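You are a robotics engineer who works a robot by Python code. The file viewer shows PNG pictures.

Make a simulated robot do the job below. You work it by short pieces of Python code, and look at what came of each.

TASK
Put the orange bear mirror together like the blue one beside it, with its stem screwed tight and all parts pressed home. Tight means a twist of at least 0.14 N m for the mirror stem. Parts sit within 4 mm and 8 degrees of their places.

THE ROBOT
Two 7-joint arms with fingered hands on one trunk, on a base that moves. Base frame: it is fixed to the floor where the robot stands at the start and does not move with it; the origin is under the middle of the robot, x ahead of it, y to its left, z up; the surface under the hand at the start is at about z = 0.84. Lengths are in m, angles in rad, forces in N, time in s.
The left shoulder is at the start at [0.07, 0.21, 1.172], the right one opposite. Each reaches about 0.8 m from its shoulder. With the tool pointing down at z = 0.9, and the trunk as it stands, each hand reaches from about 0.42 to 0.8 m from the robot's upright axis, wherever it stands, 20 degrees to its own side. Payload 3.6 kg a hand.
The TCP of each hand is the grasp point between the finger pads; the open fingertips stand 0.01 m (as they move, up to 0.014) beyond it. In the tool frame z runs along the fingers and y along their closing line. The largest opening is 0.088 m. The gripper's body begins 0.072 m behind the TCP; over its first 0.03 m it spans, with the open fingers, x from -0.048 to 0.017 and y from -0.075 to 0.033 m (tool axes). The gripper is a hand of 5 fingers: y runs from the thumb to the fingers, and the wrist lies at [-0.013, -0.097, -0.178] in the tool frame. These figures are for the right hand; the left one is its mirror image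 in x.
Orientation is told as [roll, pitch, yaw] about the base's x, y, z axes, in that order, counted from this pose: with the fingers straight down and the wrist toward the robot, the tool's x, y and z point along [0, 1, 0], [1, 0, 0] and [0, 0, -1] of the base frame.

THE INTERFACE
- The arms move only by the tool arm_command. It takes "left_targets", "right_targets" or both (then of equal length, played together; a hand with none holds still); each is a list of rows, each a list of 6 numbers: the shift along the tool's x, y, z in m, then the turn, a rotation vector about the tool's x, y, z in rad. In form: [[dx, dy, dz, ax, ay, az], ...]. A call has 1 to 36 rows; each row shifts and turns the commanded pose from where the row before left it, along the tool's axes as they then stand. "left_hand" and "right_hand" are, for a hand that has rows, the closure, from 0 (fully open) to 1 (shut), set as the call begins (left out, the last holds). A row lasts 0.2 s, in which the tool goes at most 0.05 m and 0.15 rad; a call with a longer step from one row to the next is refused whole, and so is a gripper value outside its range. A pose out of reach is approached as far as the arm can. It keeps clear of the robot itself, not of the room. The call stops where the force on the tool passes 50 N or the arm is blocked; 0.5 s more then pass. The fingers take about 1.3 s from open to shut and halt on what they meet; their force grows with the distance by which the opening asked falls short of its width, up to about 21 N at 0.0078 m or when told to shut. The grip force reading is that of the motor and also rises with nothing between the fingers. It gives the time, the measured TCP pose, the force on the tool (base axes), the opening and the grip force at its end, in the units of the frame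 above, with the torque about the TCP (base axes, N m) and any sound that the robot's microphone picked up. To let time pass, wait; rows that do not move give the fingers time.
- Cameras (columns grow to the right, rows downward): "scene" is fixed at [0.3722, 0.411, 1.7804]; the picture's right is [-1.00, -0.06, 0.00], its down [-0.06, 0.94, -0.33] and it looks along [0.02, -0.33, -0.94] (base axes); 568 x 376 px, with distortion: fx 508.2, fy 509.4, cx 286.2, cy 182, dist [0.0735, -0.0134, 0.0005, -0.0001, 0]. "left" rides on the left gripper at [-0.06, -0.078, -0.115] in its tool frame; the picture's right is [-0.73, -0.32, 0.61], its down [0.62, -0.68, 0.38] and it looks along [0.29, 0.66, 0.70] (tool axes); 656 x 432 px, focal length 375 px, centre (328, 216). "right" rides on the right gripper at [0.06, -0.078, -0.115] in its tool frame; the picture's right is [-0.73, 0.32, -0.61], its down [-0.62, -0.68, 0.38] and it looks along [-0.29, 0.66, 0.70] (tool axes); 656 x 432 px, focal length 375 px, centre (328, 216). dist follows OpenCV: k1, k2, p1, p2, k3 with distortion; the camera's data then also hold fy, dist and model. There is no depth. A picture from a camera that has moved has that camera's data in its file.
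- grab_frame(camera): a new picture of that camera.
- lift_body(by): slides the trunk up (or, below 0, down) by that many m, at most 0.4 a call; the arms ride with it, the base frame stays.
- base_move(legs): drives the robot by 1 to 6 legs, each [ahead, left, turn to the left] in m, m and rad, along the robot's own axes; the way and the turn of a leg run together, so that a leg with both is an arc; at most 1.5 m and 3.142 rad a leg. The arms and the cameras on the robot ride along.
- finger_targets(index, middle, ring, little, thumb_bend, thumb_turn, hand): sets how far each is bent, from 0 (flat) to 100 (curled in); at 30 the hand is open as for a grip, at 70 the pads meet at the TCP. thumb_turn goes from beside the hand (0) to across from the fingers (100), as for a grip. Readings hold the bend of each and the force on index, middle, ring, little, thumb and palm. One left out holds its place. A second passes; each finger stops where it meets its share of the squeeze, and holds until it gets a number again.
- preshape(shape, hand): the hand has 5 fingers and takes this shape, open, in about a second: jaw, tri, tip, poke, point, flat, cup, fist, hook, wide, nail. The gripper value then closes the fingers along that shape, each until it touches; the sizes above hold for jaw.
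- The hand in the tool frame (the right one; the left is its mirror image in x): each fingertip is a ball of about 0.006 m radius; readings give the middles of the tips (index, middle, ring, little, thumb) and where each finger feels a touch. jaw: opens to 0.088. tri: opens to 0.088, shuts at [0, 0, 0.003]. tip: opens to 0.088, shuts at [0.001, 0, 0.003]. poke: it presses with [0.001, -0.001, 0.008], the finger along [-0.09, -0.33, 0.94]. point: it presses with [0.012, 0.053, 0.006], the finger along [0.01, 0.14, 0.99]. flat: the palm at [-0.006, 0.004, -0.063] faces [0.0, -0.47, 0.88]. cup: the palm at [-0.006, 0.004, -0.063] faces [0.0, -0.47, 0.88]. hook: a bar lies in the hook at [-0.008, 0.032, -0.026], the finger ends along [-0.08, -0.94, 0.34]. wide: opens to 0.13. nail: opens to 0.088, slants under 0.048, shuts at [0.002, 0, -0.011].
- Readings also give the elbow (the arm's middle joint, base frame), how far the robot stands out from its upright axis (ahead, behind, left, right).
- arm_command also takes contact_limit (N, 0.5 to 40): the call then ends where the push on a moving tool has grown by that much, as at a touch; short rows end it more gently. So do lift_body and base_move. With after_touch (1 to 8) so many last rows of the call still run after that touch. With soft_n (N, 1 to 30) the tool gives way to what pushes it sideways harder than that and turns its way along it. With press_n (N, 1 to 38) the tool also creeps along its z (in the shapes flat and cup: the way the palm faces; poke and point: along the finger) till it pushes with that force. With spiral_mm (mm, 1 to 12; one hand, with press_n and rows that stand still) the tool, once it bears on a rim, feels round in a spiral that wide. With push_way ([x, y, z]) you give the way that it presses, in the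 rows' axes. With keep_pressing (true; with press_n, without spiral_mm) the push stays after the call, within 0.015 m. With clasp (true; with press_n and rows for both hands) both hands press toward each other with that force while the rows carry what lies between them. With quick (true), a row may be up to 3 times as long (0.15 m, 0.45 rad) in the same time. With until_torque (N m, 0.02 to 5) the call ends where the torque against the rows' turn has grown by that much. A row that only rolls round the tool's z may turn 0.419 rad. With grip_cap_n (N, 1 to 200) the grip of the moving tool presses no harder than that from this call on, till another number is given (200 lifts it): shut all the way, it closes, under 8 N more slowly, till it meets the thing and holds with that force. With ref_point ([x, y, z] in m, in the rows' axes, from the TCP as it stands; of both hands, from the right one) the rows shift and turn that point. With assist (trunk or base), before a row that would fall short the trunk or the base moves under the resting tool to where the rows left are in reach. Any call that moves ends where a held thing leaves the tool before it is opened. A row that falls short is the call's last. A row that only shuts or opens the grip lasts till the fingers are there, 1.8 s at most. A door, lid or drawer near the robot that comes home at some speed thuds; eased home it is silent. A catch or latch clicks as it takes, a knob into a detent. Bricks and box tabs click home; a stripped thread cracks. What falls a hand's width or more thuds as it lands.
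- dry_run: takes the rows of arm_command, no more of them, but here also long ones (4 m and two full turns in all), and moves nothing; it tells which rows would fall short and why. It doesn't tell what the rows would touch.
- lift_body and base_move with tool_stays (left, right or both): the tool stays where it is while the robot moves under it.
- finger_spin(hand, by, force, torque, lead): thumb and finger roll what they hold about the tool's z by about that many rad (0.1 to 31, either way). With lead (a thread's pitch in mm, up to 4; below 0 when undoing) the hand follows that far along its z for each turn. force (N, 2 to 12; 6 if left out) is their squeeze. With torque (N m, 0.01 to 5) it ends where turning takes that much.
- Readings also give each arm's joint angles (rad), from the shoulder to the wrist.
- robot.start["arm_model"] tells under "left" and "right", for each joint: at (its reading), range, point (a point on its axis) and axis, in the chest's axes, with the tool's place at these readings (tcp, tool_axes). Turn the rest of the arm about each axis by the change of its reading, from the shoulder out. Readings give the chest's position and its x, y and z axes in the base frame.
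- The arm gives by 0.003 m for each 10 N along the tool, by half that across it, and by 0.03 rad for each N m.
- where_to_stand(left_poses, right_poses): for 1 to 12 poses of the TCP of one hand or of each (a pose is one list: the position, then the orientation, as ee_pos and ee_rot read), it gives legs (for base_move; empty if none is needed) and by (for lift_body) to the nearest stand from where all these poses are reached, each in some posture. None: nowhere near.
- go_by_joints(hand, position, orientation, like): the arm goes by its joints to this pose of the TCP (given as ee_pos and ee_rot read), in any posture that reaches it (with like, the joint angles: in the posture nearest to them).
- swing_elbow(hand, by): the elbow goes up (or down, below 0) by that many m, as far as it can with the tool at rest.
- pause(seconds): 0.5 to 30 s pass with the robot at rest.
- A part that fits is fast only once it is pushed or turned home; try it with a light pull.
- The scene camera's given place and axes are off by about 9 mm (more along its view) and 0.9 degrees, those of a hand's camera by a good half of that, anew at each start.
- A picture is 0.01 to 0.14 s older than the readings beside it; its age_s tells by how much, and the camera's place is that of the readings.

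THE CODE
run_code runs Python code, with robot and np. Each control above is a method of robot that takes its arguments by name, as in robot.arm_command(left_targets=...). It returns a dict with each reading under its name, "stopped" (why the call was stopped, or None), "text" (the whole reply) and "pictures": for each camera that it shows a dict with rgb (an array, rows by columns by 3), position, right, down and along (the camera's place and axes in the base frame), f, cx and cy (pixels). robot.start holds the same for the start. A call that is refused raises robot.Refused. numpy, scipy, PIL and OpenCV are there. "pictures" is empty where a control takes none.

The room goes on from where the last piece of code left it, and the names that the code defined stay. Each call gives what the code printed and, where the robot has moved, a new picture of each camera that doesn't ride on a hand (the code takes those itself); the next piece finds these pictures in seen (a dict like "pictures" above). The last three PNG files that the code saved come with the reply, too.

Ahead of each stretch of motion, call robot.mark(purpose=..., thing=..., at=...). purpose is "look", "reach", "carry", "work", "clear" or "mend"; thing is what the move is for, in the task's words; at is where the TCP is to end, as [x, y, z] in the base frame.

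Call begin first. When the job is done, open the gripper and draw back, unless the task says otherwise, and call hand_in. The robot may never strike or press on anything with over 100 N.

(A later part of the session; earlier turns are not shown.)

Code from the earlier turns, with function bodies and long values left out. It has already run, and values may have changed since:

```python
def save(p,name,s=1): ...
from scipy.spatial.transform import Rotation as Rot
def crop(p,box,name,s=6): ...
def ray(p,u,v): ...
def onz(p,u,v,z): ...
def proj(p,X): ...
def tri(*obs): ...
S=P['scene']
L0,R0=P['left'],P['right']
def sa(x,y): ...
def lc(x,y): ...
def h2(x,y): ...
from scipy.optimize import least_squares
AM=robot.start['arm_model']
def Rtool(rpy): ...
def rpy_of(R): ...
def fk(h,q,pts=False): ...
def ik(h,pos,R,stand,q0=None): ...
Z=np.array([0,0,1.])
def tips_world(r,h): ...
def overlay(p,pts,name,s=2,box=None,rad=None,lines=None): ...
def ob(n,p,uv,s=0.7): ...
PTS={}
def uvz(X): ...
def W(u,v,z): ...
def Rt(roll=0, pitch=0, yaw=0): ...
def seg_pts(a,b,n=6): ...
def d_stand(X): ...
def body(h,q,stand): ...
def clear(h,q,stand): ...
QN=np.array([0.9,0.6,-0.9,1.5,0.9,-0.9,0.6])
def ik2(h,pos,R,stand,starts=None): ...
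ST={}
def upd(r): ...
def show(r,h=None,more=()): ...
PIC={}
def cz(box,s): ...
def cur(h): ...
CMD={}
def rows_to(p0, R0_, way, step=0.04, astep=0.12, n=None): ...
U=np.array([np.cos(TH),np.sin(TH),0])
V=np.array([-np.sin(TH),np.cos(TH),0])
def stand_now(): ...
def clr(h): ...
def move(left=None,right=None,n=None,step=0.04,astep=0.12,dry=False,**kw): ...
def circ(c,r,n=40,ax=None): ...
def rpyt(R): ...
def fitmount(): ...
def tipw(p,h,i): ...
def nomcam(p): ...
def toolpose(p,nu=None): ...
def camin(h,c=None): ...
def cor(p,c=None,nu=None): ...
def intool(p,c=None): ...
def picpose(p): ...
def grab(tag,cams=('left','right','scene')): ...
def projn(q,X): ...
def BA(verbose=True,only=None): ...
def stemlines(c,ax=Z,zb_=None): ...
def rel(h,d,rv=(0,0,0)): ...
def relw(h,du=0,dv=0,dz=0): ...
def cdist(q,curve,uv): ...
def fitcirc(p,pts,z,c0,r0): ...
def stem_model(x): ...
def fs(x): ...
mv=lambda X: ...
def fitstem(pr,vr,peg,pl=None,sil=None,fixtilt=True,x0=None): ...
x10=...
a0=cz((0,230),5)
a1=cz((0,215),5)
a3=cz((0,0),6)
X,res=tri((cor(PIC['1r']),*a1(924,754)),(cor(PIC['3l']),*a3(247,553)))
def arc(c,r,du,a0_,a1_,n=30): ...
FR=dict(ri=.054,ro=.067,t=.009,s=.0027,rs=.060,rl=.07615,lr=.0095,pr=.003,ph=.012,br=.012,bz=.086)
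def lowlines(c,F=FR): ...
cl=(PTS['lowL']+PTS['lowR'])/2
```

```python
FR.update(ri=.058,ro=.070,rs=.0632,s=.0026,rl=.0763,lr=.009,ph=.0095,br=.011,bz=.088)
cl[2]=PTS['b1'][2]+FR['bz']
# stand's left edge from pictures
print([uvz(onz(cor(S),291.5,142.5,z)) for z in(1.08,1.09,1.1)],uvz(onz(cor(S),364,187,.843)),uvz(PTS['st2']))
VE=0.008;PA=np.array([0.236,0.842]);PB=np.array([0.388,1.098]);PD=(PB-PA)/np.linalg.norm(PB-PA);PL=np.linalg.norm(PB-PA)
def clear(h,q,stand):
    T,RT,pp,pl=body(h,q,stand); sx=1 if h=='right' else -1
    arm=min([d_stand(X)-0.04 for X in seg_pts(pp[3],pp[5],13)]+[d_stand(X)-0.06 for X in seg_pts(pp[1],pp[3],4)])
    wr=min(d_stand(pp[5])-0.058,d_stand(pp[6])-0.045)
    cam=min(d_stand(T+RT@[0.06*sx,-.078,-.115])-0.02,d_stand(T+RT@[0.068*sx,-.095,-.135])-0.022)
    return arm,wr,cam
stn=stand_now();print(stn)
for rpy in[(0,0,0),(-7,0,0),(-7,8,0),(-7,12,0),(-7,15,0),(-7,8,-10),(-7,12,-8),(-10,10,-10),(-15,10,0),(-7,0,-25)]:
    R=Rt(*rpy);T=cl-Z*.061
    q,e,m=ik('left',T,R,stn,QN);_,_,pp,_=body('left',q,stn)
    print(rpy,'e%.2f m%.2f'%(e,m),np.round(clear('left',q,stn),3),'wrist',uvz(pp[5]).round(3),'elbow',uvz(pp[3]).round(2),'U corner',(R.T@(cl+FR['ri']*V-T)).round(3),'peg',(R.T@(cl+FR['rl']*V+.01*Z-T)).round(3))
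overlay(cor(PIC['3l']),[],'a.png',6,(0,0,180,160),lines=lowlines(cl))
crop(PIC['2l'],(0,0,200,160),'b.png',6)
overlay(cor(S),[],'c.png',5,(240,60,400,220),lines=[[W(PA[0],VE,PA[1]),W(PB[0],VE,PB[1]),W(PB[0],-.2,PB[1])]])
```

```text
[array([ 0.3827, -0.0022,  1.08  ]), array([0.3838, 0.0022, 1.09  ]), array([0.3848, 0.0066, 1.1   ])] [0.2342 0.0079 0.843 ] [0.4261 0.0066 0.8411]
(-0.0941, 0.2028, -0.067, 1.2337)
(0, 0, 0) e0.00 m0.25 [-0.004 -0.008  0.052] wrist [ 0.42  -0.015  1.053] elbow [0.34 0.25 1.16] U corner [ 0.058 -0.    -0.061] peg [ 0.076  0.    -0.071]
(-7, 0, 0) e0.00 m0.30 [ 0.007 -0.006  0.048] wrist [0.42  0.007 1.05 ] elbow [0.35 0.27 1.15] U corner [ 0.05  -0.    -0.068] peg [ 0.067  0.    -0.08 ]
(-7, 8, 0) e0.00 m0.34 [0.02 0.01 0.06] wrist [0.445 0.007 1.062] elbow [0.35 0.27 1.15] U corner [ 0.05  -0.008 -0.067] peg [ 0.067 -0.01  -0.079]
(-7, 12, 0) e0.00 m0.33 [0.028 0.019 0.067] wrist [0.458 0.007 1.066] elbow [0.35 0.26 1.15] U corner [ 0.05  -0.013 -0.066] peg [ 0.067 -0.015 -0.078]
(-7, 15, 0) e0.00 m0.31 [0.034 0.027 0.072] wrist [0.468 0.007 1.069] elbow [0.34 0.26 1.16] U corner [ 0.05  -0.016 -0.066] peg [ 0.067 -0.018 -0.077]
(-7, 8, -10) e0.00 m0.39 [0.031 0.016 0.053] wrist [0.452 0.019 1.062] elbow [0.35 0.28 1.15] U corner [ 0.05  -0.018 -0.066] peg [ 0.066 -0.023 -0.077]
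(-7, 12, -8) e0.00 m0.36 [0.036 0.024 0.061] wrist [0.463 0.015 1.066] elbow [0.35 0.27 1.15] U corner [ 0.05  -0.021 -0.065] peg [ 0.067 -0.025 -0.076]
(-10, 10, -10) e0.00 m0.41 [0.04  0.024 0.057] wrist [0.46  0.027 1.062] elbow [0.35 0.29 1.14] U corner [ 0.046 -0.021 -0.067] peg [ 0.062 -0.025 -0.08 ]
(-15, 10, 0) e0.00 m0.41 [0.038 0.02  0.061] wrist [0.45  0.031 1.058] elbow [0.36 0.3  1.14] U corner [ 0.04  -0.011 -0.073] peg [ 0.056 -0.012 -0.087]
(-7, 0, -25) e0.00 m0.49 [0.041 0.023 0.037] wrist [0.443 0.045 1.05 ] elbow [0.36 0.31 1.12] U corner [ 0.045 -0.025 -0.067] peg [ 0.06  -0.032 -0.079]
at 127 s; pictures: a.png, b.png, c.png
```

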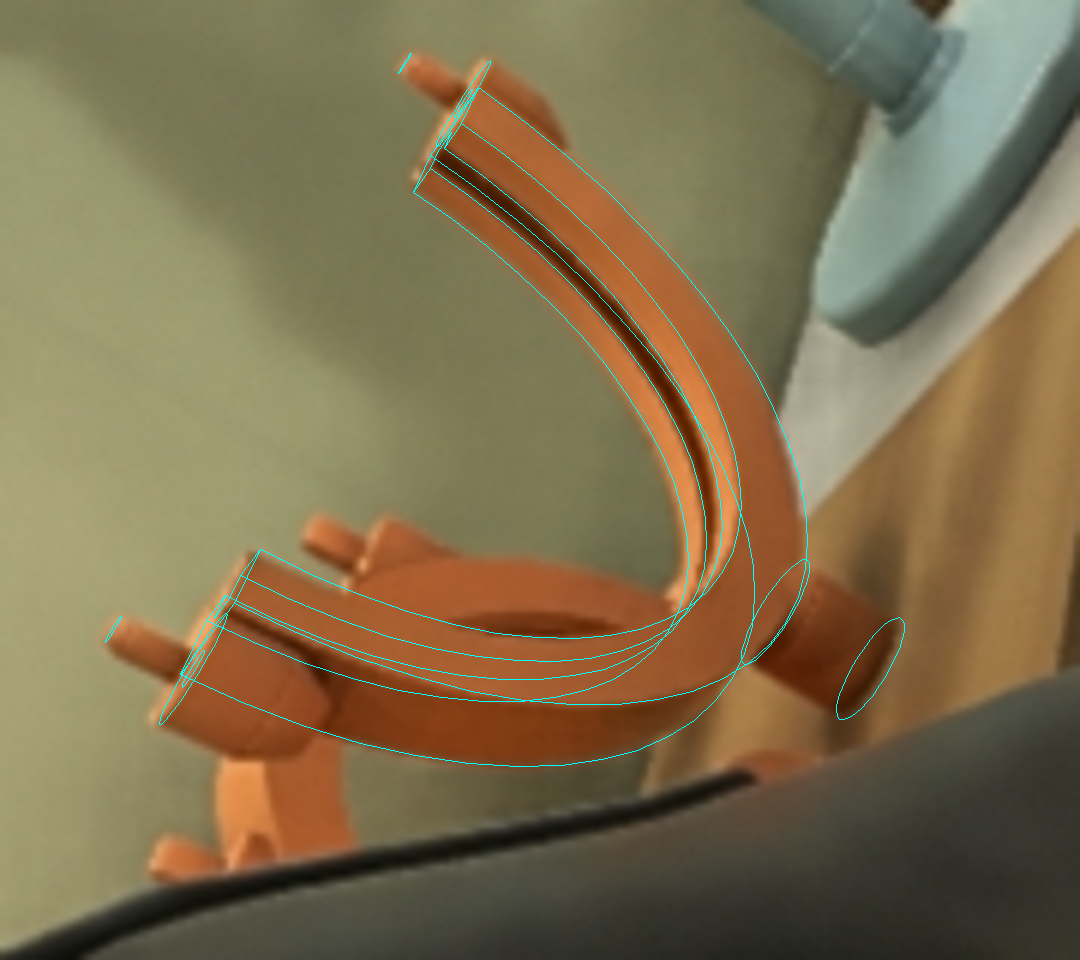

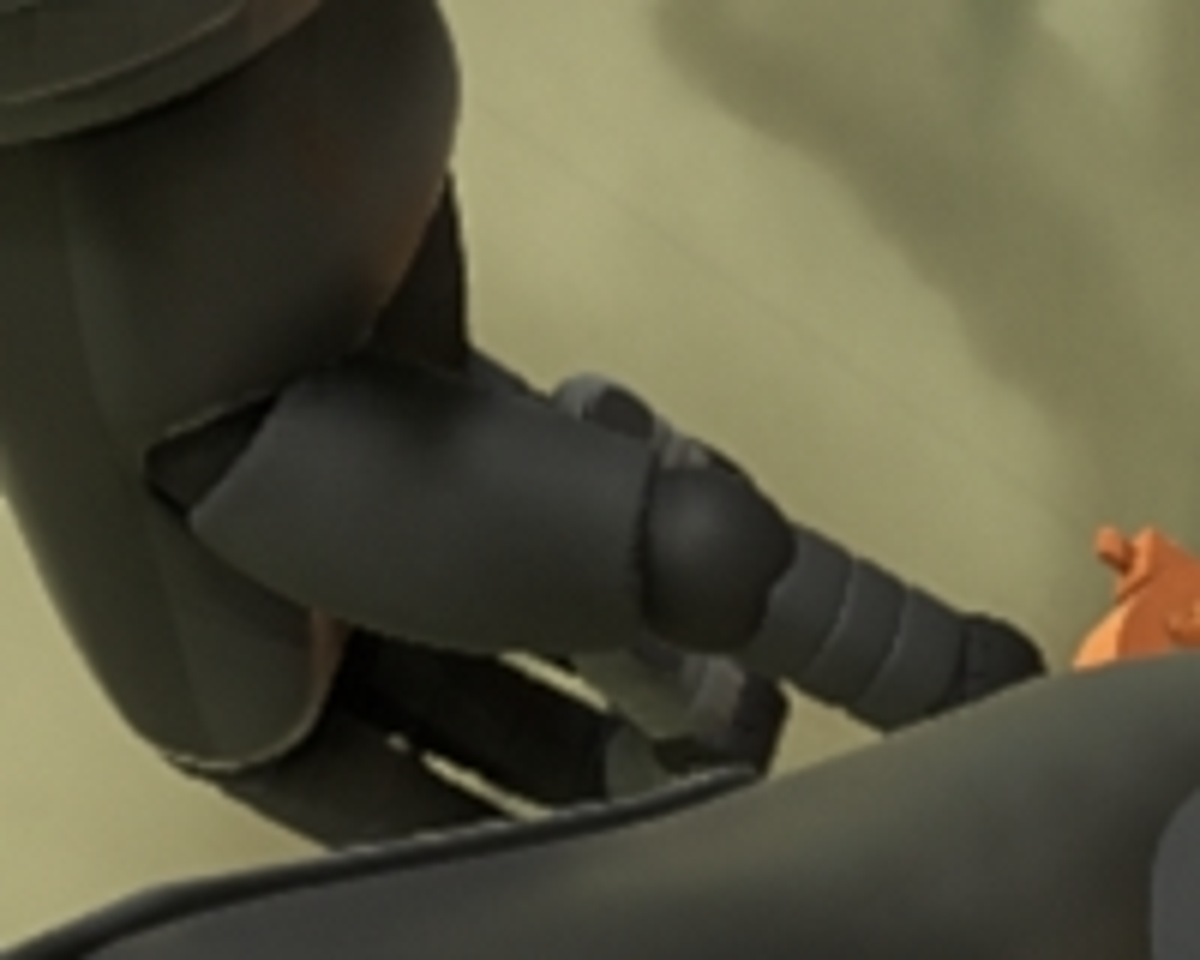

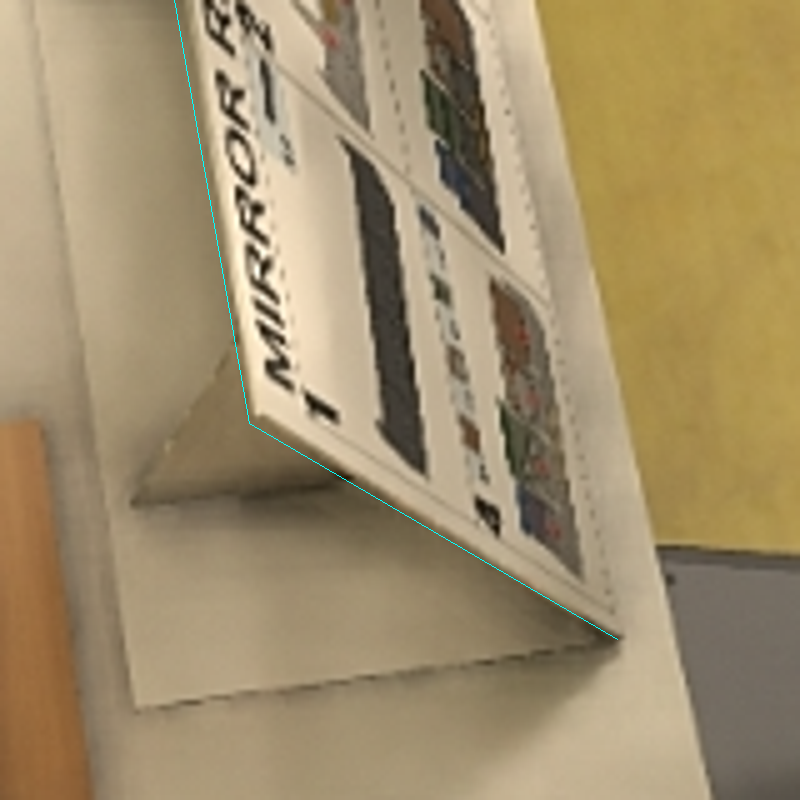

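```python
AC=np.r_[x10[:2],0]; au,av=AC@U,AC@V
keys=[W(au,av,.925),W(au,av+.077,1.01),W(au,av-.077,1.01),W(au,av+.045,1.10),W(au,av-.045,1.10),W(au,av+.045,1.075)]
tcam,Mcam=camin('right')
def handpts(T,R,h='right'):
    sx=1 if h=='right' else -1
    return [(T+R@np.array([x*sx,y,z]),r) for x,y,z,r in[(0,0,0,.015),(-.015,.02,-.04,.035),(0,-.035,-.04,.02),(-.014,-.01,-.085,.042),(-.013,-.064,-.134,.045),(-.013,-.097,-.178,.058),(.06,-.078,-.115,.02),(.068,-.095,-.135,.022)]]
leftenv=[]
for z,dv,rp in[(.95,0,(-6,12,-6)),(1.0,0,(-6,12,-6)),(1.06,0,(0,-8,0)),(1.15,0,(0,-8,0)),(1.1,-.045,(0,0,0)),(1.15,-.045,(0,0,0))]:
    leftenv+=handpts(W(au,av+dv,z),Rt(*rp),'left')
rg=np.array(AM['right']['range']);mid=rg.mean(1);half=(rg[:,1]-rg[:,0])/2;qc=np.array(ST['right_joint angles'])
def wcost(q,verbose=False):
    T,R,pp,pl=body('right',q,stn);o=T+R@tcam;Rc=R@Mcam
    cam=dict(position=o,right=Rc[:,0],down=Rc[:,1],along=Rc[:,2],f=374.9,cx=328,cy=216)
    uv=projn(cam,np.array(keys));r=[]
    for u,v in uv: r+=[max(0,30-u)/10,max(0,u-626)/10,max(0,25-v)/10,max(0,v-407)/10,max(0,min(u-255,v-100,(u-330)+(v-190)*1.0+40 if v<230 else 1e3))/10]
    d=W(au,av,1.0)-o; az=np.degrees(np.arctan2(d@U,d@V)); 
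    r+=[(np.linalg.norm(d)-.22)/.03,(az-10)/15]
    hp=handpts(T,R)+[(X,.045) for X in seg_pts(pp[3],pp[5],6)]
    cs=min(d_stand(X)-rr for X,rr in hp); ct=min(X[2]-rr-.842 for X,rr in hp)
    ce=min(np.linalg.norm(X-Y)-rr-r2 for X,rr in hp for Y,r2 in leftenv)
    ca=min(np.linalg.norm(X-Y)-rr for X,rr in hp for Y in keys)
    x,y,hd,cz_=stn;Rz=Rot.from_euler('z',hd).as_matrix();lo=np.array([-.12,-.15,-.22]);hi=np.array([.19,.15,.1])
    tr=min(np.linalg.norm((Rz.T@(X-[x,y,cz_]))-np.clip(Rz.T@(X-[x,y,cz_]),lo,hi))-rr for X,rr in hp)
    r+=[max(0,.04-cs)/.004,max(0,.04-ct)/.004,max(0,.035-ce)/.004,max(0,.06-ca)/.004,max(0,.04-tr)/.004]
    r+=list(2*((q-mid)/half)**6)+list(.3*(q-qc))
    if verbose: print('TCP',uvz(T),rpyt(R),'cam',uvz(o),'d',np.linalg.norm(d).round(3),'az',round(az),'clr',np.round([cs,ct,ce,ca,tr],3),'q',q.round(2),'\n   uv',uv.round().tolist())
    return np.array(r)
rng=np.random.default_rng(0);sols=[]
for k in range(14):
    q0=np.clip(np.array([.8,.4,-1.0,2.0,.5,-.5,1.0])+rng.normal(0,.5,7),rg[:,0]+.05,rg[:,1]-.05)
    s=least_squares(wcost,q0,bounds=(rg[:,0],rg[:,1]),max_nfev=40);sols.append((s.cost,s.x))
sols.sort(key=lambda s:s[0])
for c_,q in sols[:4]: print(round(c_,2));wcost(q,True)
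```

```text
2.83
TCP [0.3001 0.0116 1.057 ] [  5.89 -60.    46.31] cam [ 0.1769 -0.0532  1.0504] d 0.25 az 38 clr [0.04  0.161 0.058 0.06  0.085] q [ 0.2   1.17 -0.67  2.2  -0.04  0.42  1.08] 
   uv [[29.0, 407.0], [79.0, 223.0], [212.0, 344.0], [186.0, 135.0], [274.0, 174.0], [163.0, 163.0]]
2.84
TCP [0.2915 0.0285 1.1013] [ 41.98  68.2  -27.07] cam [ 0.3501 -0.0346  1.2109] d 0.274 az -7 clr [0.039 0.213 0.034 0.061 0.171] q [ 1.53  1.   -1.51  2.03  2.13 -1.21  1.71] 
   uv [[260.0, 163.0], [125.0, 220.0], [299.0, 160.0], [29.0, 273.0], [152.0, 235.0], [73.0, 251.0]]
3.92
TCP [ 0.4397 -0.0389  1.3502] [ 152.56  -59.12 -124.28] cam [ 0.3464 -0.0018  1.2536] d 0.29 az -7 clr [0.045 0.095 0.035 0.129 0.061] q [ 0.51  0.1  -0.21  1.95  0.23  0.22  0.6 ] 
   uv [[414.0, 30.0], [556.0, 71.0], [351.0, 23.0], [628.0, 103.0], [470.0, 68.0], [590.0, 89.0]]
4.07
TCP [ 0.4525 -0.0306  1.3473] [ 150.61  -60.05 -120.44] cam [0.3556 0.0025 1.2528] d 0.288 az -11 clr [0.039 0.096 0.034 0.126 0.049] q [ 0.53  0.04 -0.19  1.91 -0.12  0.22  0.94] 
   uv [[414.0, 25.0], [558.0, 64.0], [347.0, 25.0], [627.0, 100.0], [463.0, 73.0], [589.0, 85.0]]
at 127 s; pictures: none, as the robot has not moved
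```

```python
def wcost2(q,verbose=False):
    T,R,pp,pl=body('right',q,stn);o=T+R@tcam;Rc=R@Mcam
    cam=dict(position=o,right=Rc[:,0],down=Rc[:,1],along=Rc[:,2],f=374.9,cx=328,cy=216)
    uv=projn(cam,np.array(keys));r=[]
    for u,v in uv: r+=[max(0,45-u)/10,max(0,40-v)/10,max(0,v-390)/10,max(0,u-260)/10]
    d=W(au,av,1.0)-o; az=np.degrees(np.arctan2(d@U,d@V)); 
    r+=[(np.linalg.norm(d)-.26)/.03,(az-20)/15,(o[2]-1.04)/.04]
    hp=handpts(T,R)+[(X,.045) for X in seg_pts(pp[3],pp[5],6)]
    cs=min(d_stand(X)-rr for X,rr in hp)
    ce=min(np.linalg.norm(X-Y)-rr-r2 for X,rr in hp for Y,r2 in leftenv)
    ca=min(np.linalg.norm(X-Y)-rr for X,rr in hp for Y in keys)
    r+=[max(0,.05-cs)/.004,max(0,.05-ce)/.004,max(0,.08-ca)/.004]
    r+=list(2*((q-mid)/half)**6)+list(.3*(q-qc))
    if verbose: print('TCP',uvz(T),rpyt(R),'cam',uvz(o),'d',np.linalg.norm(d).round(3),'az',round(az),'clr',np.round([cs,ce,ca],3),'q',q.round(2),'elbow',uvz(pp[3]),'\n   uv',uv.round().tolist()); return T,R
    return np.array(r)
s=least_squares(wcost2,sols[0][1],bounds=(rg[:,0],rg[:,1]),max_nfev=80);TW,RW=wcost2(s.x,True);qW=s.x
def simpath(h,way,n,q0=None,start=None,show_=True):
    q=np.array(ST[h+'_joint angles'] if q0 is None else q0);p,R=start or CMD[h];stn=stand_now()
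    rg=np.array(AM[h]['range']);mid=rg.mean(1);half=(rg[:,1]-rg[:,0])/2
    x,y,hd,cz_=stn;Rz=Rot.from_euler('z',hd).as_matrix();out=[]
    for row in rows_to(p,R,way,n=n):
        p=p+R@row[:3];R=R@Rot.from_rotvec(row[3:]).as_matrix();pl=Rz.T@(p-[x,y,cz_]);Rl=Rz.T@R;qp=q
        def f(q):
            T,RT=fk(h,q);return np.r_[(T-pl)*100,Rot.from_matrix(RT@Rl.T).as_rotvec()*30,0.1*((q-mid)/half)**4,.3*(q-qp)]
        s=least_squares(f,np.clip(q,rg[:,0]+1e-3,rg[:,1]-1e-3),bounds=(rg[:,0],rg[:,1]));q=s.x
        hc=min(d_stand(X)-rr for X,rr in handpts(p,R,h))
        out.append((p,R,q))
        if show_: print(uvz(p).round(3),'e%.1f'%np.linalg.norm(s.fun[:6]),np.round(clear(h,q,stn),3),round(hc,3),q.round(1))
    return out
CMD['right']=cur('right');p,R=CMD['right']
wr=[(p+[0,0,.04],R),(W(.29,.10,1.0),Rt(0,-20,8)),(TW,RW)];nr=[2,4,8]
o=simpath('right',wr,nr)
print(robot.dry_run(right_targets=rows_to(p,R,wr,n=nr))['text'])
```

```text
TCP [ 0.2902 -0.0154  1.0614] [  2.63 -60.75  54.5 ] cam [ 0.1738 -0.0914  1.0518] d 0.283 az 34 clr [0.05  0.081 0.086] q [ 0.82  1.34 -1.35  2.12  0.35  0.66  0.78] elbow [-0.0572 -0.305   1.1717] 
   uv [[44.0, 390.0], [98.0, 233.0], [198.0, 334.0], [192.0, 156.0], [261.0, 187.0], [171.0, 180.0]]
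[0.331 0.136 0.931] e0.0 [0.127 0.109 0.196] 0.076 [ 1.7  0.1 -2.1  2.1  0.8 -1.3  2.1]
[0.331 0.136 0.951] e0.0 [0.138 0.115 0.2  ] 0.077 [ 1.8  0.1 -2.1  2.2  0.8 -1.3  2.1]
[0.321 0.127 0.963] e0.0 [0.155 0.119 0.199] 0.068 [ 1.8  0.2 -2.2  2.3  0.7 -1.3  2.2]
[0.31  0.118 0.975] e0.0 [0.17  0.125 0.199] 0.061 [ 1.9  0.2 -2.2  2.4  0.5 -1.4  2.2]
[0.3   0.109 0.988] e0.0 [0.184 0.133 0.201] 0.057 [ 1.9  0.2 -2.3  2.5  0.4 -1.4  2.3]
[0.29 0.1  1.  ] e1.9 [0.181 0.128 0.195] 0.058 [ 1.9  0.3 -2.3  2.5  0.2 -1.4  2.2]
[0.29  0.086 1.008] e2.9 [0.164 0.108 0.172] 0.048 [ 1.8  0.5 -2.4  2.5 -0.1 -1.3  2.1]
[0.29  0.071 1.015] e2.9 [0.16  0.104 0.159] 0.041 [ 1.8  0.7 -2.5  2.5 -0.4 -1.   2.1]
[0.29  0.057 1.023] e1.9 [0.164 0.111 0.161] 0.037 [ 1.8  0.9 -2.5  2.5 -0.6 -0.8  2.1]
[0.29  0.042 1.031] e0.3 [0.171 0.122 0.172] 0.036 [ 1.8  1.1 -2.4  2.5 -0.8 -0.6  2.1]
[0.29  0.028 1.038] e0.0 [0.163 0.118 0.172] 0.039 [ 1.7  1.3 -2.3  2.4 -1.2 -0.4  2.5]
[0.29  0.014 1.046] e0.1 [0.149 0.109 0.166] 0.043 [ 1.9  1.2 -2.6  2.3 -1.8 -0.5  3. ]
[ 2.900e-01 -1.000e-03  1.054e+00] e3.1 [0.139 0.104 0.159] 0.046 [ 1.8  1.2 -2.6  2.3 -1.9 -0.7  3. ]
[ 0.29  -0.015  1.061] e5.9 [0.126 0.095 0.149] 0.05 [ 1.8  1.1 -2.6  2.3 -2.  -0.8  3. ]
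right hand would fall short: row 6, 7, 8, 9, 10, 11, 12, 13, 14 (row 6: joint 4, 6 at its end (1 is at the shoulder); short by 0.016 m and 0.105 rad; another posture of the arm reaches the last pose; with assist the robot looks for a place from which the rows are in reach)
right fingertips at the last pose, as now bent (base frame): [[0.289, 0.06, 1.07], [0.278, 0.008, 1.083], [0.289, -0.002, 1.084], [0.297, -0.009, 1.086], [0.283, 0.046, 1.045]]
at 127 s; pictures: scene
```

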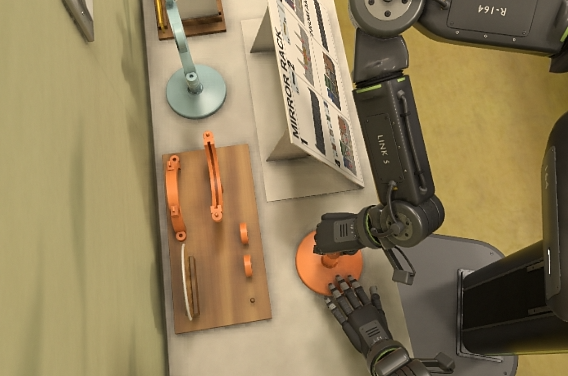

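```python
def jpath(h,q0,q1,m):
    stn=stand_now();return [body(h,np.array(q0)+(np.array(q1)-q0)*t,stn)[:2] for t in np.linspace(0,1,m+1)[1:]]
o=simpath('right',[(p+[0,0,.04],R)],[2],show_=False);q1=o[-1][2]
way=jpath('right',q1,qW,12)
for T_,R_ in way:
    print(uvz(T_).round(3),rpyt(R_),round(min(d_stand(X)-rr for X,rr in handpts(T_,R_)),3))
wr=[(p+[0,0,.04],R)]+way
rows=rows_to(p,R,wr,n=[2]+[1]*12);print(np.abs(np.array(rows)).max(0))
print(robot.dry_run(right_targets=rows)['text'])
```

```text
[0.327 0.16  0.948] [ 8.53  5.16 -3.33] 0.085
[0.327 0.177 0.954] [17.63  6.33  3.37] 0.089
[0.33  0.186 0.965] [25.99  4.15  9.33] 0.082
[0.336 0.186 0.979] [32.82 -0.74 13.92] 0.065
[0.342 0.177 0.993] [37.77 -7.54 17.01] 0.047
[0.348 0.16  1.007] [ 40.75 -15.56  18.92] 0.031
[0.35  0.136 1.02 ] [ 41.75 -24.22  20.25] 0.016
[0.349 0.108 1.03 ] [ 40.65 -33.09  21.79] -0.004
[0.342 0.076 1.04 ] [ 37.08 -41.77  24.56] 0.001
[0.33  0.044 1.047] [ 30.26 -49.8   29.9 ] -0.003
[0.313 0.013 1.054] [ 19.03 -56.48  39.49] 0.021
[ 0.29  -0.015  1.061] [  2.63 -60.75  54.5 ] 0.05
[0.02242743 0.01434941 0.03428553 0.10090744 0.14815075 0.14767457]
every row is in reach
right fingertips at the last pose, as now bent (base frame): [[0.289, 0.06, 1.07], [0.277, 0.008, 1.083], [0.288, -0.002, 1.084], [0.297, -0.009, 1.086], [0.283, 0.045, 1.044]]
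at 127 s; pictures: scene
```

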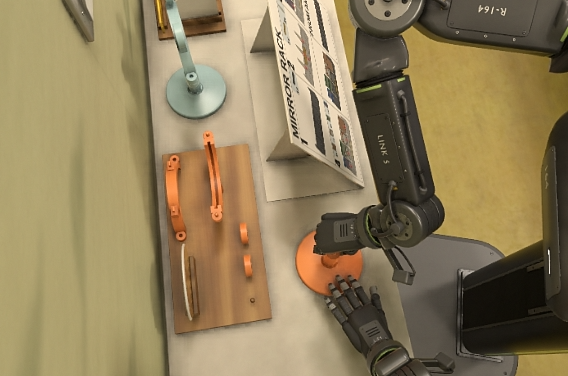

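```python
cands=[([(p+[0,0,.04],R),(W(.315,.115,.99),Rt(8,-5,30)),(W(.29,.05,1.03),Rt(8,-32,55)),(TW,RW)],[2,6,5,5]),
       ([(p+[0,0,.04],R),(W(.315,.115,.99),Rt(15,-8,25)),(W(.285,.055,1.03),Rt(15,-35,48)),(TW,RW)],[2,6,5,5])]
for wr,nr in cands:
    rows=rows_to(p,R,wr,n=nr);print(np.linalg.norm(np.array(rows)[:,3:],axis=1).max().round(3),robot.dry_run(right_targets=rows)['text'].split('\n')[0])
    simpath('right',wr,nr)
```

```text
0.128 every row is in reach
[0.331 0.136 0.931] e0.0 [0.127 0.109 0.196] 0.076 [ 1.7  0.1 -2.1  2.1  0.8 -1.3  2.1]
[0.331 0.136 0.951] e0.0 [0.138 0.115 0.2  ] 0.077 [ 1.8  0.1 -2.1  2.2  0.8 -1.3  2.1]
[0.328 0.133 0.957] e0.0 [0.141 0.108 0.193] 0.072 [ 1.8  0.2 -2.1  2.2  0.8 -1.2  2.1]
[0.326 0.129 0.964] e0.0 [0.141 0.1   0.186] 0.067 [ 1.8  0.3 -2.2  2.3  0.7 -1.1  2. ]
[0.323 0.126 0.97 ] e0.0 [0.138 0.094 0.179] 0.062 [ 1.9  0.3 -2.2  2.3  0.6 -1.   1.9]
[0.32  0.122 0.977] e0.0 [0.131 0.088 0.173] 0.057 [ 1.9  0.4 -2.2  2.3  0.6 -0.9  1.8]
[0.318 0.119 0.983] e0.0 [0.126 0.082 0.167] 0.053 [ 1.9  0.5 -2.2  2.3  0.6 -0.8  1.7]
[0.315 0.115 0.99 ] e0.0 [0.12  0.076 0.161] 0.05 [ 1.9  0.5 -2.2  2.3  0.6 -0.6  1.6]
[0.31  0.102 0.998] e0.0 [0.124 0.076 0.156] 0.041 [ 1.9  0.7 -2.2  2.4  0.5 -0.5  1.5]
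[0.305 0.089 1.006] e0.0 [0.126 0.08  0.154] 0.037 [ 1.9  0.8 -2.3  2.4  0.4 -0.4  1.4]
[0.3   0.076 1.014] e0.0 [0.126 0.082 0.154] 0.033 [ 1.9  0.9 -2.3  2.3  0.3 -0.2  1.3]
[0.295 0.063 1.022] e0.0 [0.123 0.083 0.156] 0.029 [ 1.8  1.  -2.3  2.3  0.2 -0.   1.3]
[0.29 0.05 1.03] e0.0 [0.119 0.083 0.157] 0.03 [ 1.8  1.1 -2.3  2.3  0.2  0.2  1.2]
[0.29  0.037 1.036] e0.0 [0.12  0.085 0.157] 0.03 [ 1.7  1.2 -2.2  2.3  0.2  0.3  1.1]
[0.29  0.024 1.043] e0.0 [0.12  0.087 0.156] 0.035 [ 1.6  1.3 -2.   2.2  0.3  0.4  1. ]
[0.29  0.011 1.049] e0.0 [0.119 0.088 0.155] 0.04 [ 1.5  1.3 -2.   2.2  0.4  0.5  0.8]
[ 0.29  -0.002  1.055] e0.0 [0.117 0.087 0.152] 0.045 [ 1.4  1.3 -1.9  2.2  0.5  0.6  0.7]
[ 0.29  -0.015  1.061] e0.0 [0.113 0.086 0.149] 0.05 [ 1.3  1.3 -1.9  2.1  0.5  0.7  0.6]
0.123 every row is in reach
[0.331 0.136 0.931] e0.0 [0.127 0.109 0.196] 0.076 [ 1.7  0.1 -2.1  2.1  0.8 -1.3  2.1]
[0.331 0.136 0.951] e0.0 [0.138 0.115 0.2  ] 0.077 [ 1.8  0.1 -2.1  2.2  0.8 -1.3  2.1]
[0.328 0.133 0.957] e0.0 [0.14  0.106 0.192] 0.07 [ 1.8  0.2 -2.1  2.2  0.7 -1.2  2.1]
[0.326 0.129 0.964] e0.0 [0.14  0.098 0.184] 0.064 [ 1.8  0.3 -2.2  2.3  0.6 -1.1  2. ]
[0.323 0.126 0.97 ] e0.0 [0.135 0.091 0.176] 0.057 [ 1.8  0.4 -2.2  2.3  0.6 -1.   2. ]
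[0.32  0.122 0.977] e0.0 [0.129 0.084 0.169] 0.051 [ 1.8  0.5 -2.2  2.3  0.5 -0.9  1.9]
[0.318 0.119 0.983] e0.0 [0.123 0.077 0.163] 0.046 [ 1.8  0.5 -2.2  2.3  0.5 -0.7  1.8]
[0.315 0.115 0.99 ] e0.0 [0.118 0.072 0.156] 0.041 [ 1.8  0.6 -2.2  2.3  0.4 -0.6  1.7]
[0.309 0.103 0.998] e0.0 [0.123 0.074 0.154] 0.035 [ 1.8  0.7 -2.2  2.4  0.3 -0.5  1.6]
[0.303 0.091 1.006] e0.0 [0.125 0.079 0.154] 0.034 [ 1.8  0.9 -2.2  2.4  0.2 -0.3  1.6]
[0.297 0.079 1.014] e0.0 [0.125 0.082 0.155] 0.031 [ 1.7  1.  -2.2  2.4  0.2 -0.2  1.5]
[0.291 0.067 1.022] e0.0 [0.124 0.084 0.159] 0.029 [ 1.7  1.1 -2.1  2.3  0.1 -0.   1.4]
[0.285 0.055 1.03 ] e0.0 [0.12  0.085 0.161] 0.031 [ 1.6  1.2 -2.1  2.3  0.1  0.2  1.4]
[0.286 0.041 1.036] e0.0 [0.121 0.087 0.16 ] 0.032 [ 1.5  1.2 -1.9  2.3  0.1  0.3  1.2]
[0.287 0.027 1.043] e0.0 [0.121 0.088 0.159] 0.036 [ 1.3  1.3 -1.8  2.2  0.2  0.3  1. ]
[0.288 0.013 1.049] e0.0 [0.12  0.088 0.156] 0.041 [ 1.2  1.3 -1.8  2.2  0.3  0.5  0.9]
[ 2.890e-01 -1.000e-03  1.055e+00] e0.0 [0.117 0.087 0.153] 0.045 [ 1.2  1.3 -1.7  2.2  0.4  0.6  0.8]
[ 0.29  -0.015  1.061] e0.0 [0.113 0.086 0.149] 0.05 [ 1.1  1.3 -1.7  2.1  0.5  0.7  0.7]
at 127 s; pictures: scene
```

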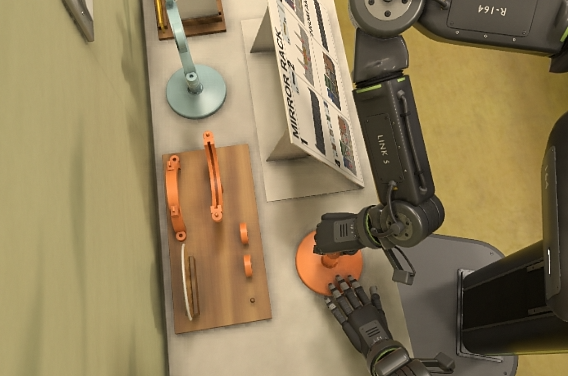

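```python
import re,ast
def cmdpose(h):
    t=robot.dry_run(**{h+'_targets':[[0.]*6]})['text']
    A=np.array(ast.literal_eval(re.search(r'base frame\): (\[\[.*?\]\])',t).group(1)));Bt=np.array(ST[h+'_fingertips'])
    Rm=Rot.align_vectors(A-A.mean(0),Bt-Bt.mean(0))[0].as_matrix()
    return A.mean(0)-Rm@Bt.mean(0),Rm
for h in('left','right'):
    T_,R_=cmdpose(h);print(h,uvz(T_),rpyt(R_))
CMD['right']=toolpose(PIC['13r']);p,R=CMD['right']
Tl,Rl=cmdpose('left');CMD['left']=(Tl,Rt(0.1,0,-75.2))
robot.mark(purpose='clear',thing='mirror stem',at=[float(v) for v in TW])
wr=[(p,R),(p+[0,0,.04],R),(W(.312,.115,.99),Rt(8,-5,30)),(W(.28,.05,1.03),Rt(8,-32,55)),(TW,RW)]
pl_,Rl=CMD['left']
wl=[(pl_,Rl),(pl_+W(0,.004,.03),Rl),(pl_+W(0.01,.02,.10),Rt(0,0,-72)),(W(.39,.25,1.02),Rt(0,0,-40))]
r=move(left=wl,right=wr,n={'right':[3,2,6,5,5],'left':[4,3,4,10]},right_hand=0.5)
print(clr('right'),clr('left'))
grab('14');save(PIC['14r'],'right.png',2);save(PIC['14l'],'left.png',2)
```

```text
left [0.2891 0.2613 0.8245] [  0.4   -0.54 -75.46]
right [0.3316 0.1361 0.9109] [  0.51   0.41 -10.31]
DRY 21 left hand would fall short: row 11, 13 (row 11: joint 4 at its end (1 is at the shoulder); short by 0.006 m and 0.0 rad; another posture of the arm reaches the last pose; with assist the robot looks for a place from which the rows are in reach)
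left fingertips at the last pose, as now bent (base frame): [[0.388, 0.288, 1.042], [0.404, 0.302, 1.038], [0.406, 0.321, 1.041], [0.398, 0.346, 1.052], [0.348, 0.282, 1.061]]
right fingertips at the last pose, as now bent (base frame): [[0.289, 0.061, 1.07], [0.278, 0.009, 1.083], [0.289, -0.002, 1.084], [0.297, -0.008, 1.086], [0.284, 0.046, 1.044]]
[0.118 0.105 0.193] [0.323 0.28  0.308]
at 127 s; pictures: scene, right.png, left.png
```

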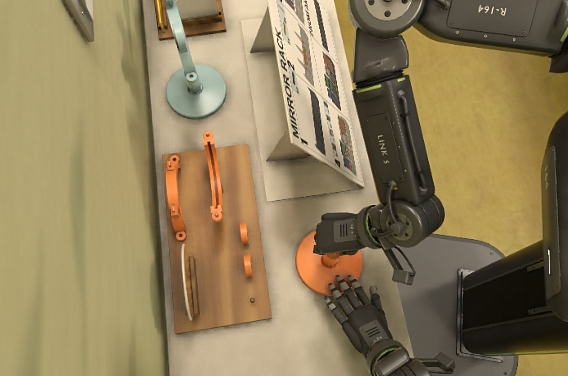

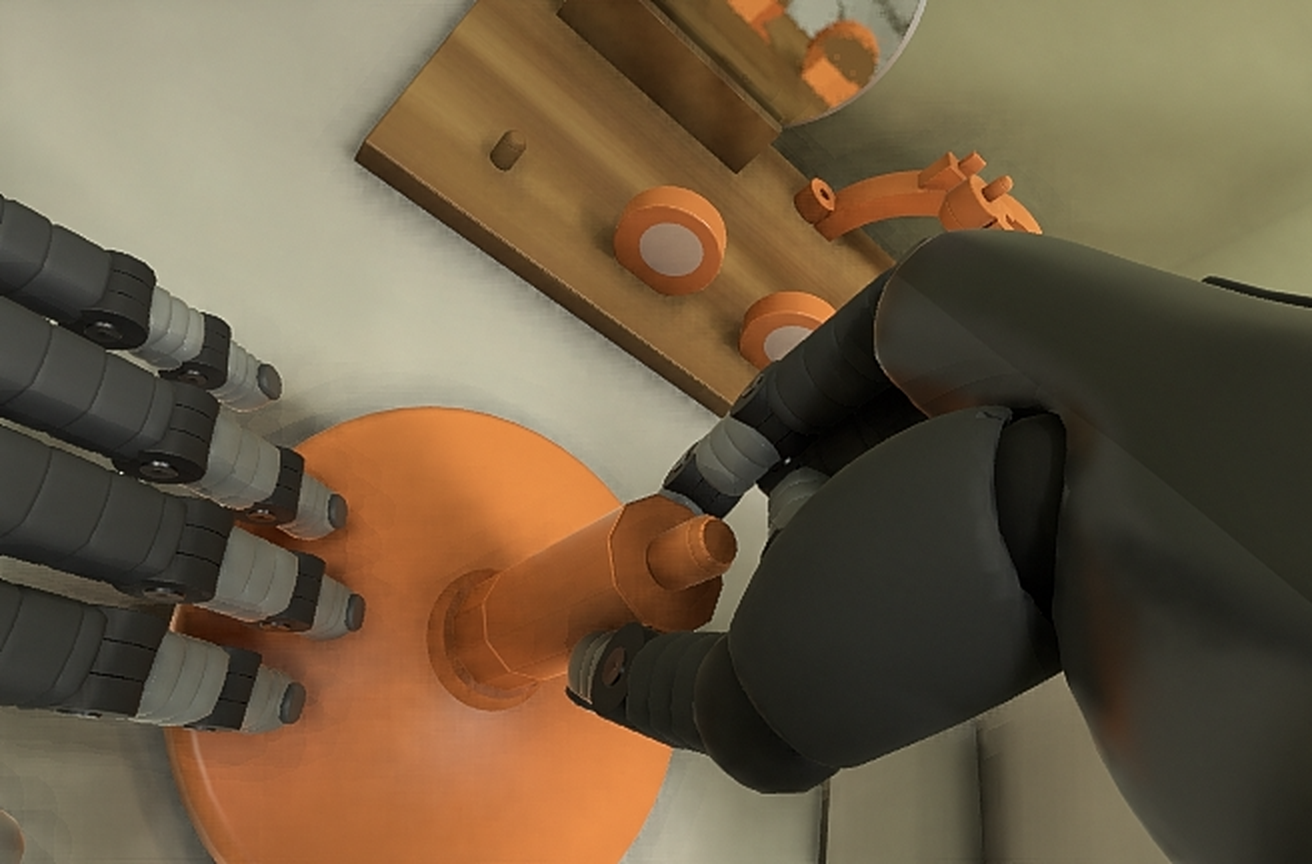

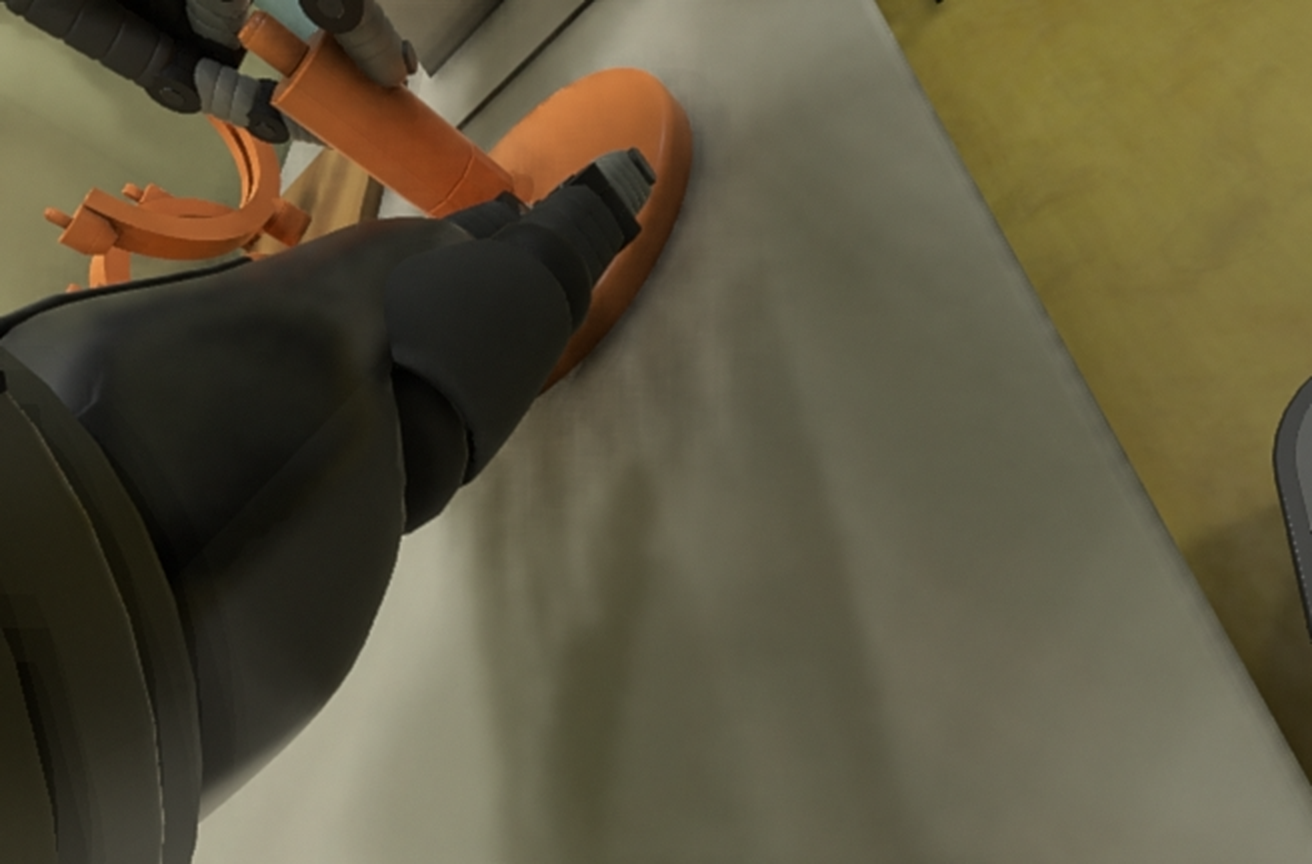

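```python
for k in('14l','14r','14s'): PIC[k.replace('14','13b')]=PIC.pop(k); PIC[k.replace('14','13b')]['tag']=k.replace('14','13b')
wl=[(pl_,Rl),(pl_+W(0,.002,.028),Rl),(W(.335,.26,.92),Rt(0,0,-68)),(W(.41,.22,1.02),Rt(0,0,-35))]
r=move(left=wl,right=wr,n={'right':[3,2,6,5,5],'left':[4,3,5,9]},right_hand=0.5)
print(clr('right'),clr('left'))
grab('14');save(PIC['14r'],'right.png',2);save(PIC['14l'],'left.png',2)
```

```text
t 134.1 stopped: None
left uvz [0.4096 0.219  1.0219] rpy [  0.5  -0.2 -35.1] F [0.1, 0.2, 0.6] M [-0.02, -0.02, 0.01] gap 0.0807 grip 0.0 ff [0.0, 0.1, 0.0, 0.0, 0.0, 0.1] q [1.049, 0.977, -1.15, 2.384, 0.803, -1.412, 1.007]
right uvz [ 0.2916 -0.0147  1.0618] rpy [  2.4 -60.8  54.6] F [-0.7, -0.5, -0.9] M [-0.01, 0.0, -0.03] gap 0.0443 grip 0.2 ff [0.0, 0.0, 0.1, 0.0, 0.1, 0.0] q [1.208, 1.34, -1.792, 2.126, 0.511, 0.693, 0.613]
  > left joints allow a turn about the tool's z of: [2.793, -2.269]
  > right joints allow a turn about the tool's z of: [0.873, -3.491]
[0.113 0.086 0.148] [0.259 0.22  0.203]
at 134 s; pictures: scene, right.png, left.png
```

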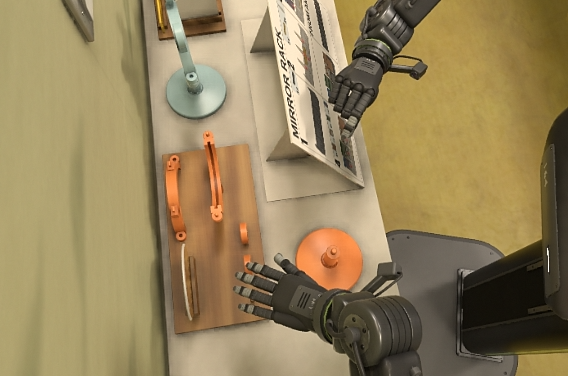

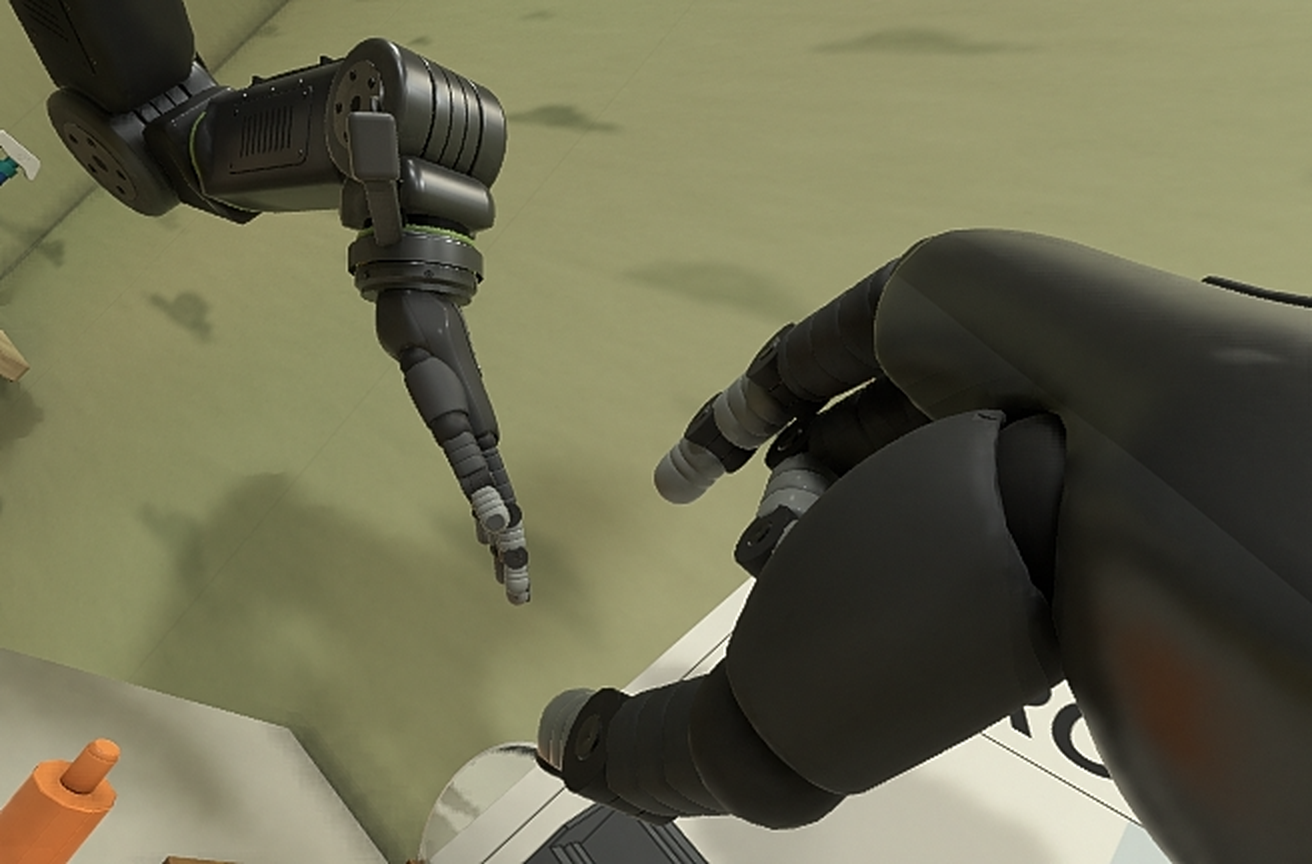

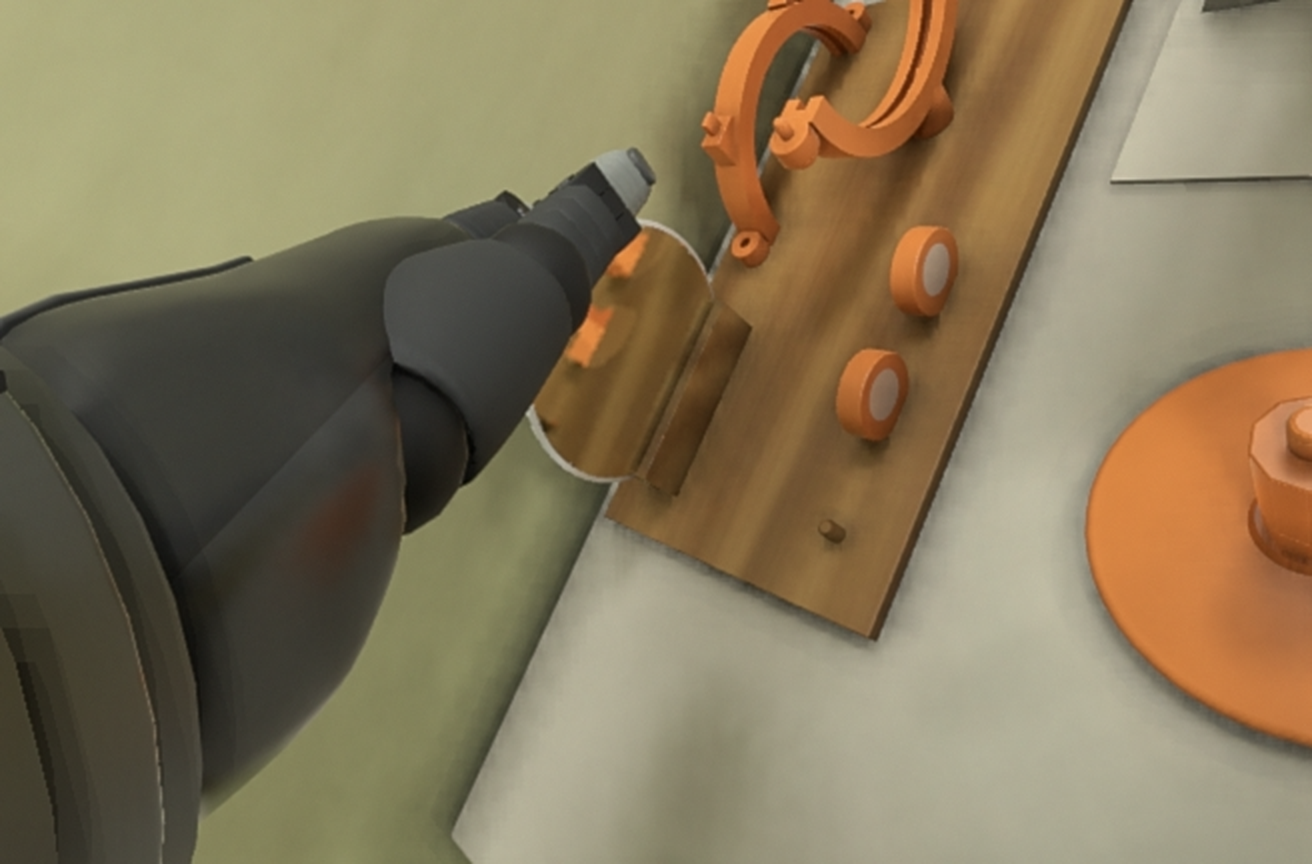

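```python
RG=Rt(-6,12,-6); TG=cl-Z*.0605
wl=[(W(.495,.09,1.01),Rt(-8,10,-15)),(TG+[0,0,.10],RG),(TG+[0,0,.05],RG),(TG,RG)];nl=[5,4,2,2]
o=simpath('left',wl,nl)
print(robot.dry_run(left_targets=rows_to(*CMD['left'],wl,n=nl))['text'])
T_,R_=cmdpose('left');print(uvz(T_),rpyt(R_),ST['left_elbow'])
```

```text
[0.427 0.194 1.018] e0.0 [0.23  0.193 0.168] 0.166 [ 1.1  0.9 -1.2  2.3  0.8 -1.4  1.1]
[0.444 0.168 1.016] e0.0 [0.202 0.167 0.134] 0.134 [ 1.2  0.8 -1.3  2.1  0.9 -1.4  1.2]
[0.461 0.142 1.014] e0.0 [0.176 0.143 0.102] 0.102 [ 1.3  0.7 -1.4  2.   0.9 -1.4  1.2]
[0.478 0.116 1.012] e0.0 [0.154 0.123 0.077] 0.077 [ 1.3  0.6 -1.4  1.9  1.  -1.4  1.3]
[0.495 0.09  1.01 ] e0.0 [0.137 0.108 0.063] 0.063 [ 1.4  0.5 -1.5  1.7  1.  -1.4  1.3]
[0.5   0.061 1.001] e0.0 [0.109 0.084 0.046] 0.046 [ 1.4  0.4 -1.5  1.6  1.  -1.3  1.4]
[0.506 0.031 0.993] e0.0 [0.086 0.065 0.044] 0.044 [ 1.4  0.3 -1.6  1.4  1.  -1.3  1.4]
[0.511 0.002 0.984] e0.0 [0.069 0.051 0.046] 0.046 [ 1.5  0.2 -1.6  1.3  1.1 -1.3  1.4]
[ 0.516 -0.027  0.975] e0.0 [0.061 0.043 0.047] 0.043 [ 1.5  0.  -1.6  1.1  1.1 -1.3  1.4]
[ 0.516 -0.027  0.95 ] e0.0 [0.045 0.028 0.039] 0.028 [ 1.4  0.  -1.7  1.   1.1 -1.2  1.4]
[ 0.516 -0.027  0.925] e0.0 [0.034 0.018 0.039] 0.018 [ 1.4  0.  -1.7  1.   1.1 -1.2  1.4]
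[ 0.516 -0.027  0.9  ] e0.0 [0.029 0.016 0.05 ] 0.016 [ 1.3 -0.  -1.7  1.   1.1 -1.1  1.4]
[ 0.516 -0.027  0.875] e0.0 [0.033 0.022 0.062] 0.022 [ 1.3 -0.  -1.7  0.9  1.  -1.1  1.4]
every row is in reach
left fingertips at the last pose, as now bent (base frame): [[0.593, 0.097, 0.881], [0.597, 0.116, 0.873], [0.588, 0.134, 0.876], [0.57, 0.152, 0.889], [0.568, 0.072, 0.909]]
[0.4095 0.2196 1.0195] [ -0.38  -1.1  -34.96] [0.1794, 0.6331, 1.1498]
at 134 s; pictures: scene
```

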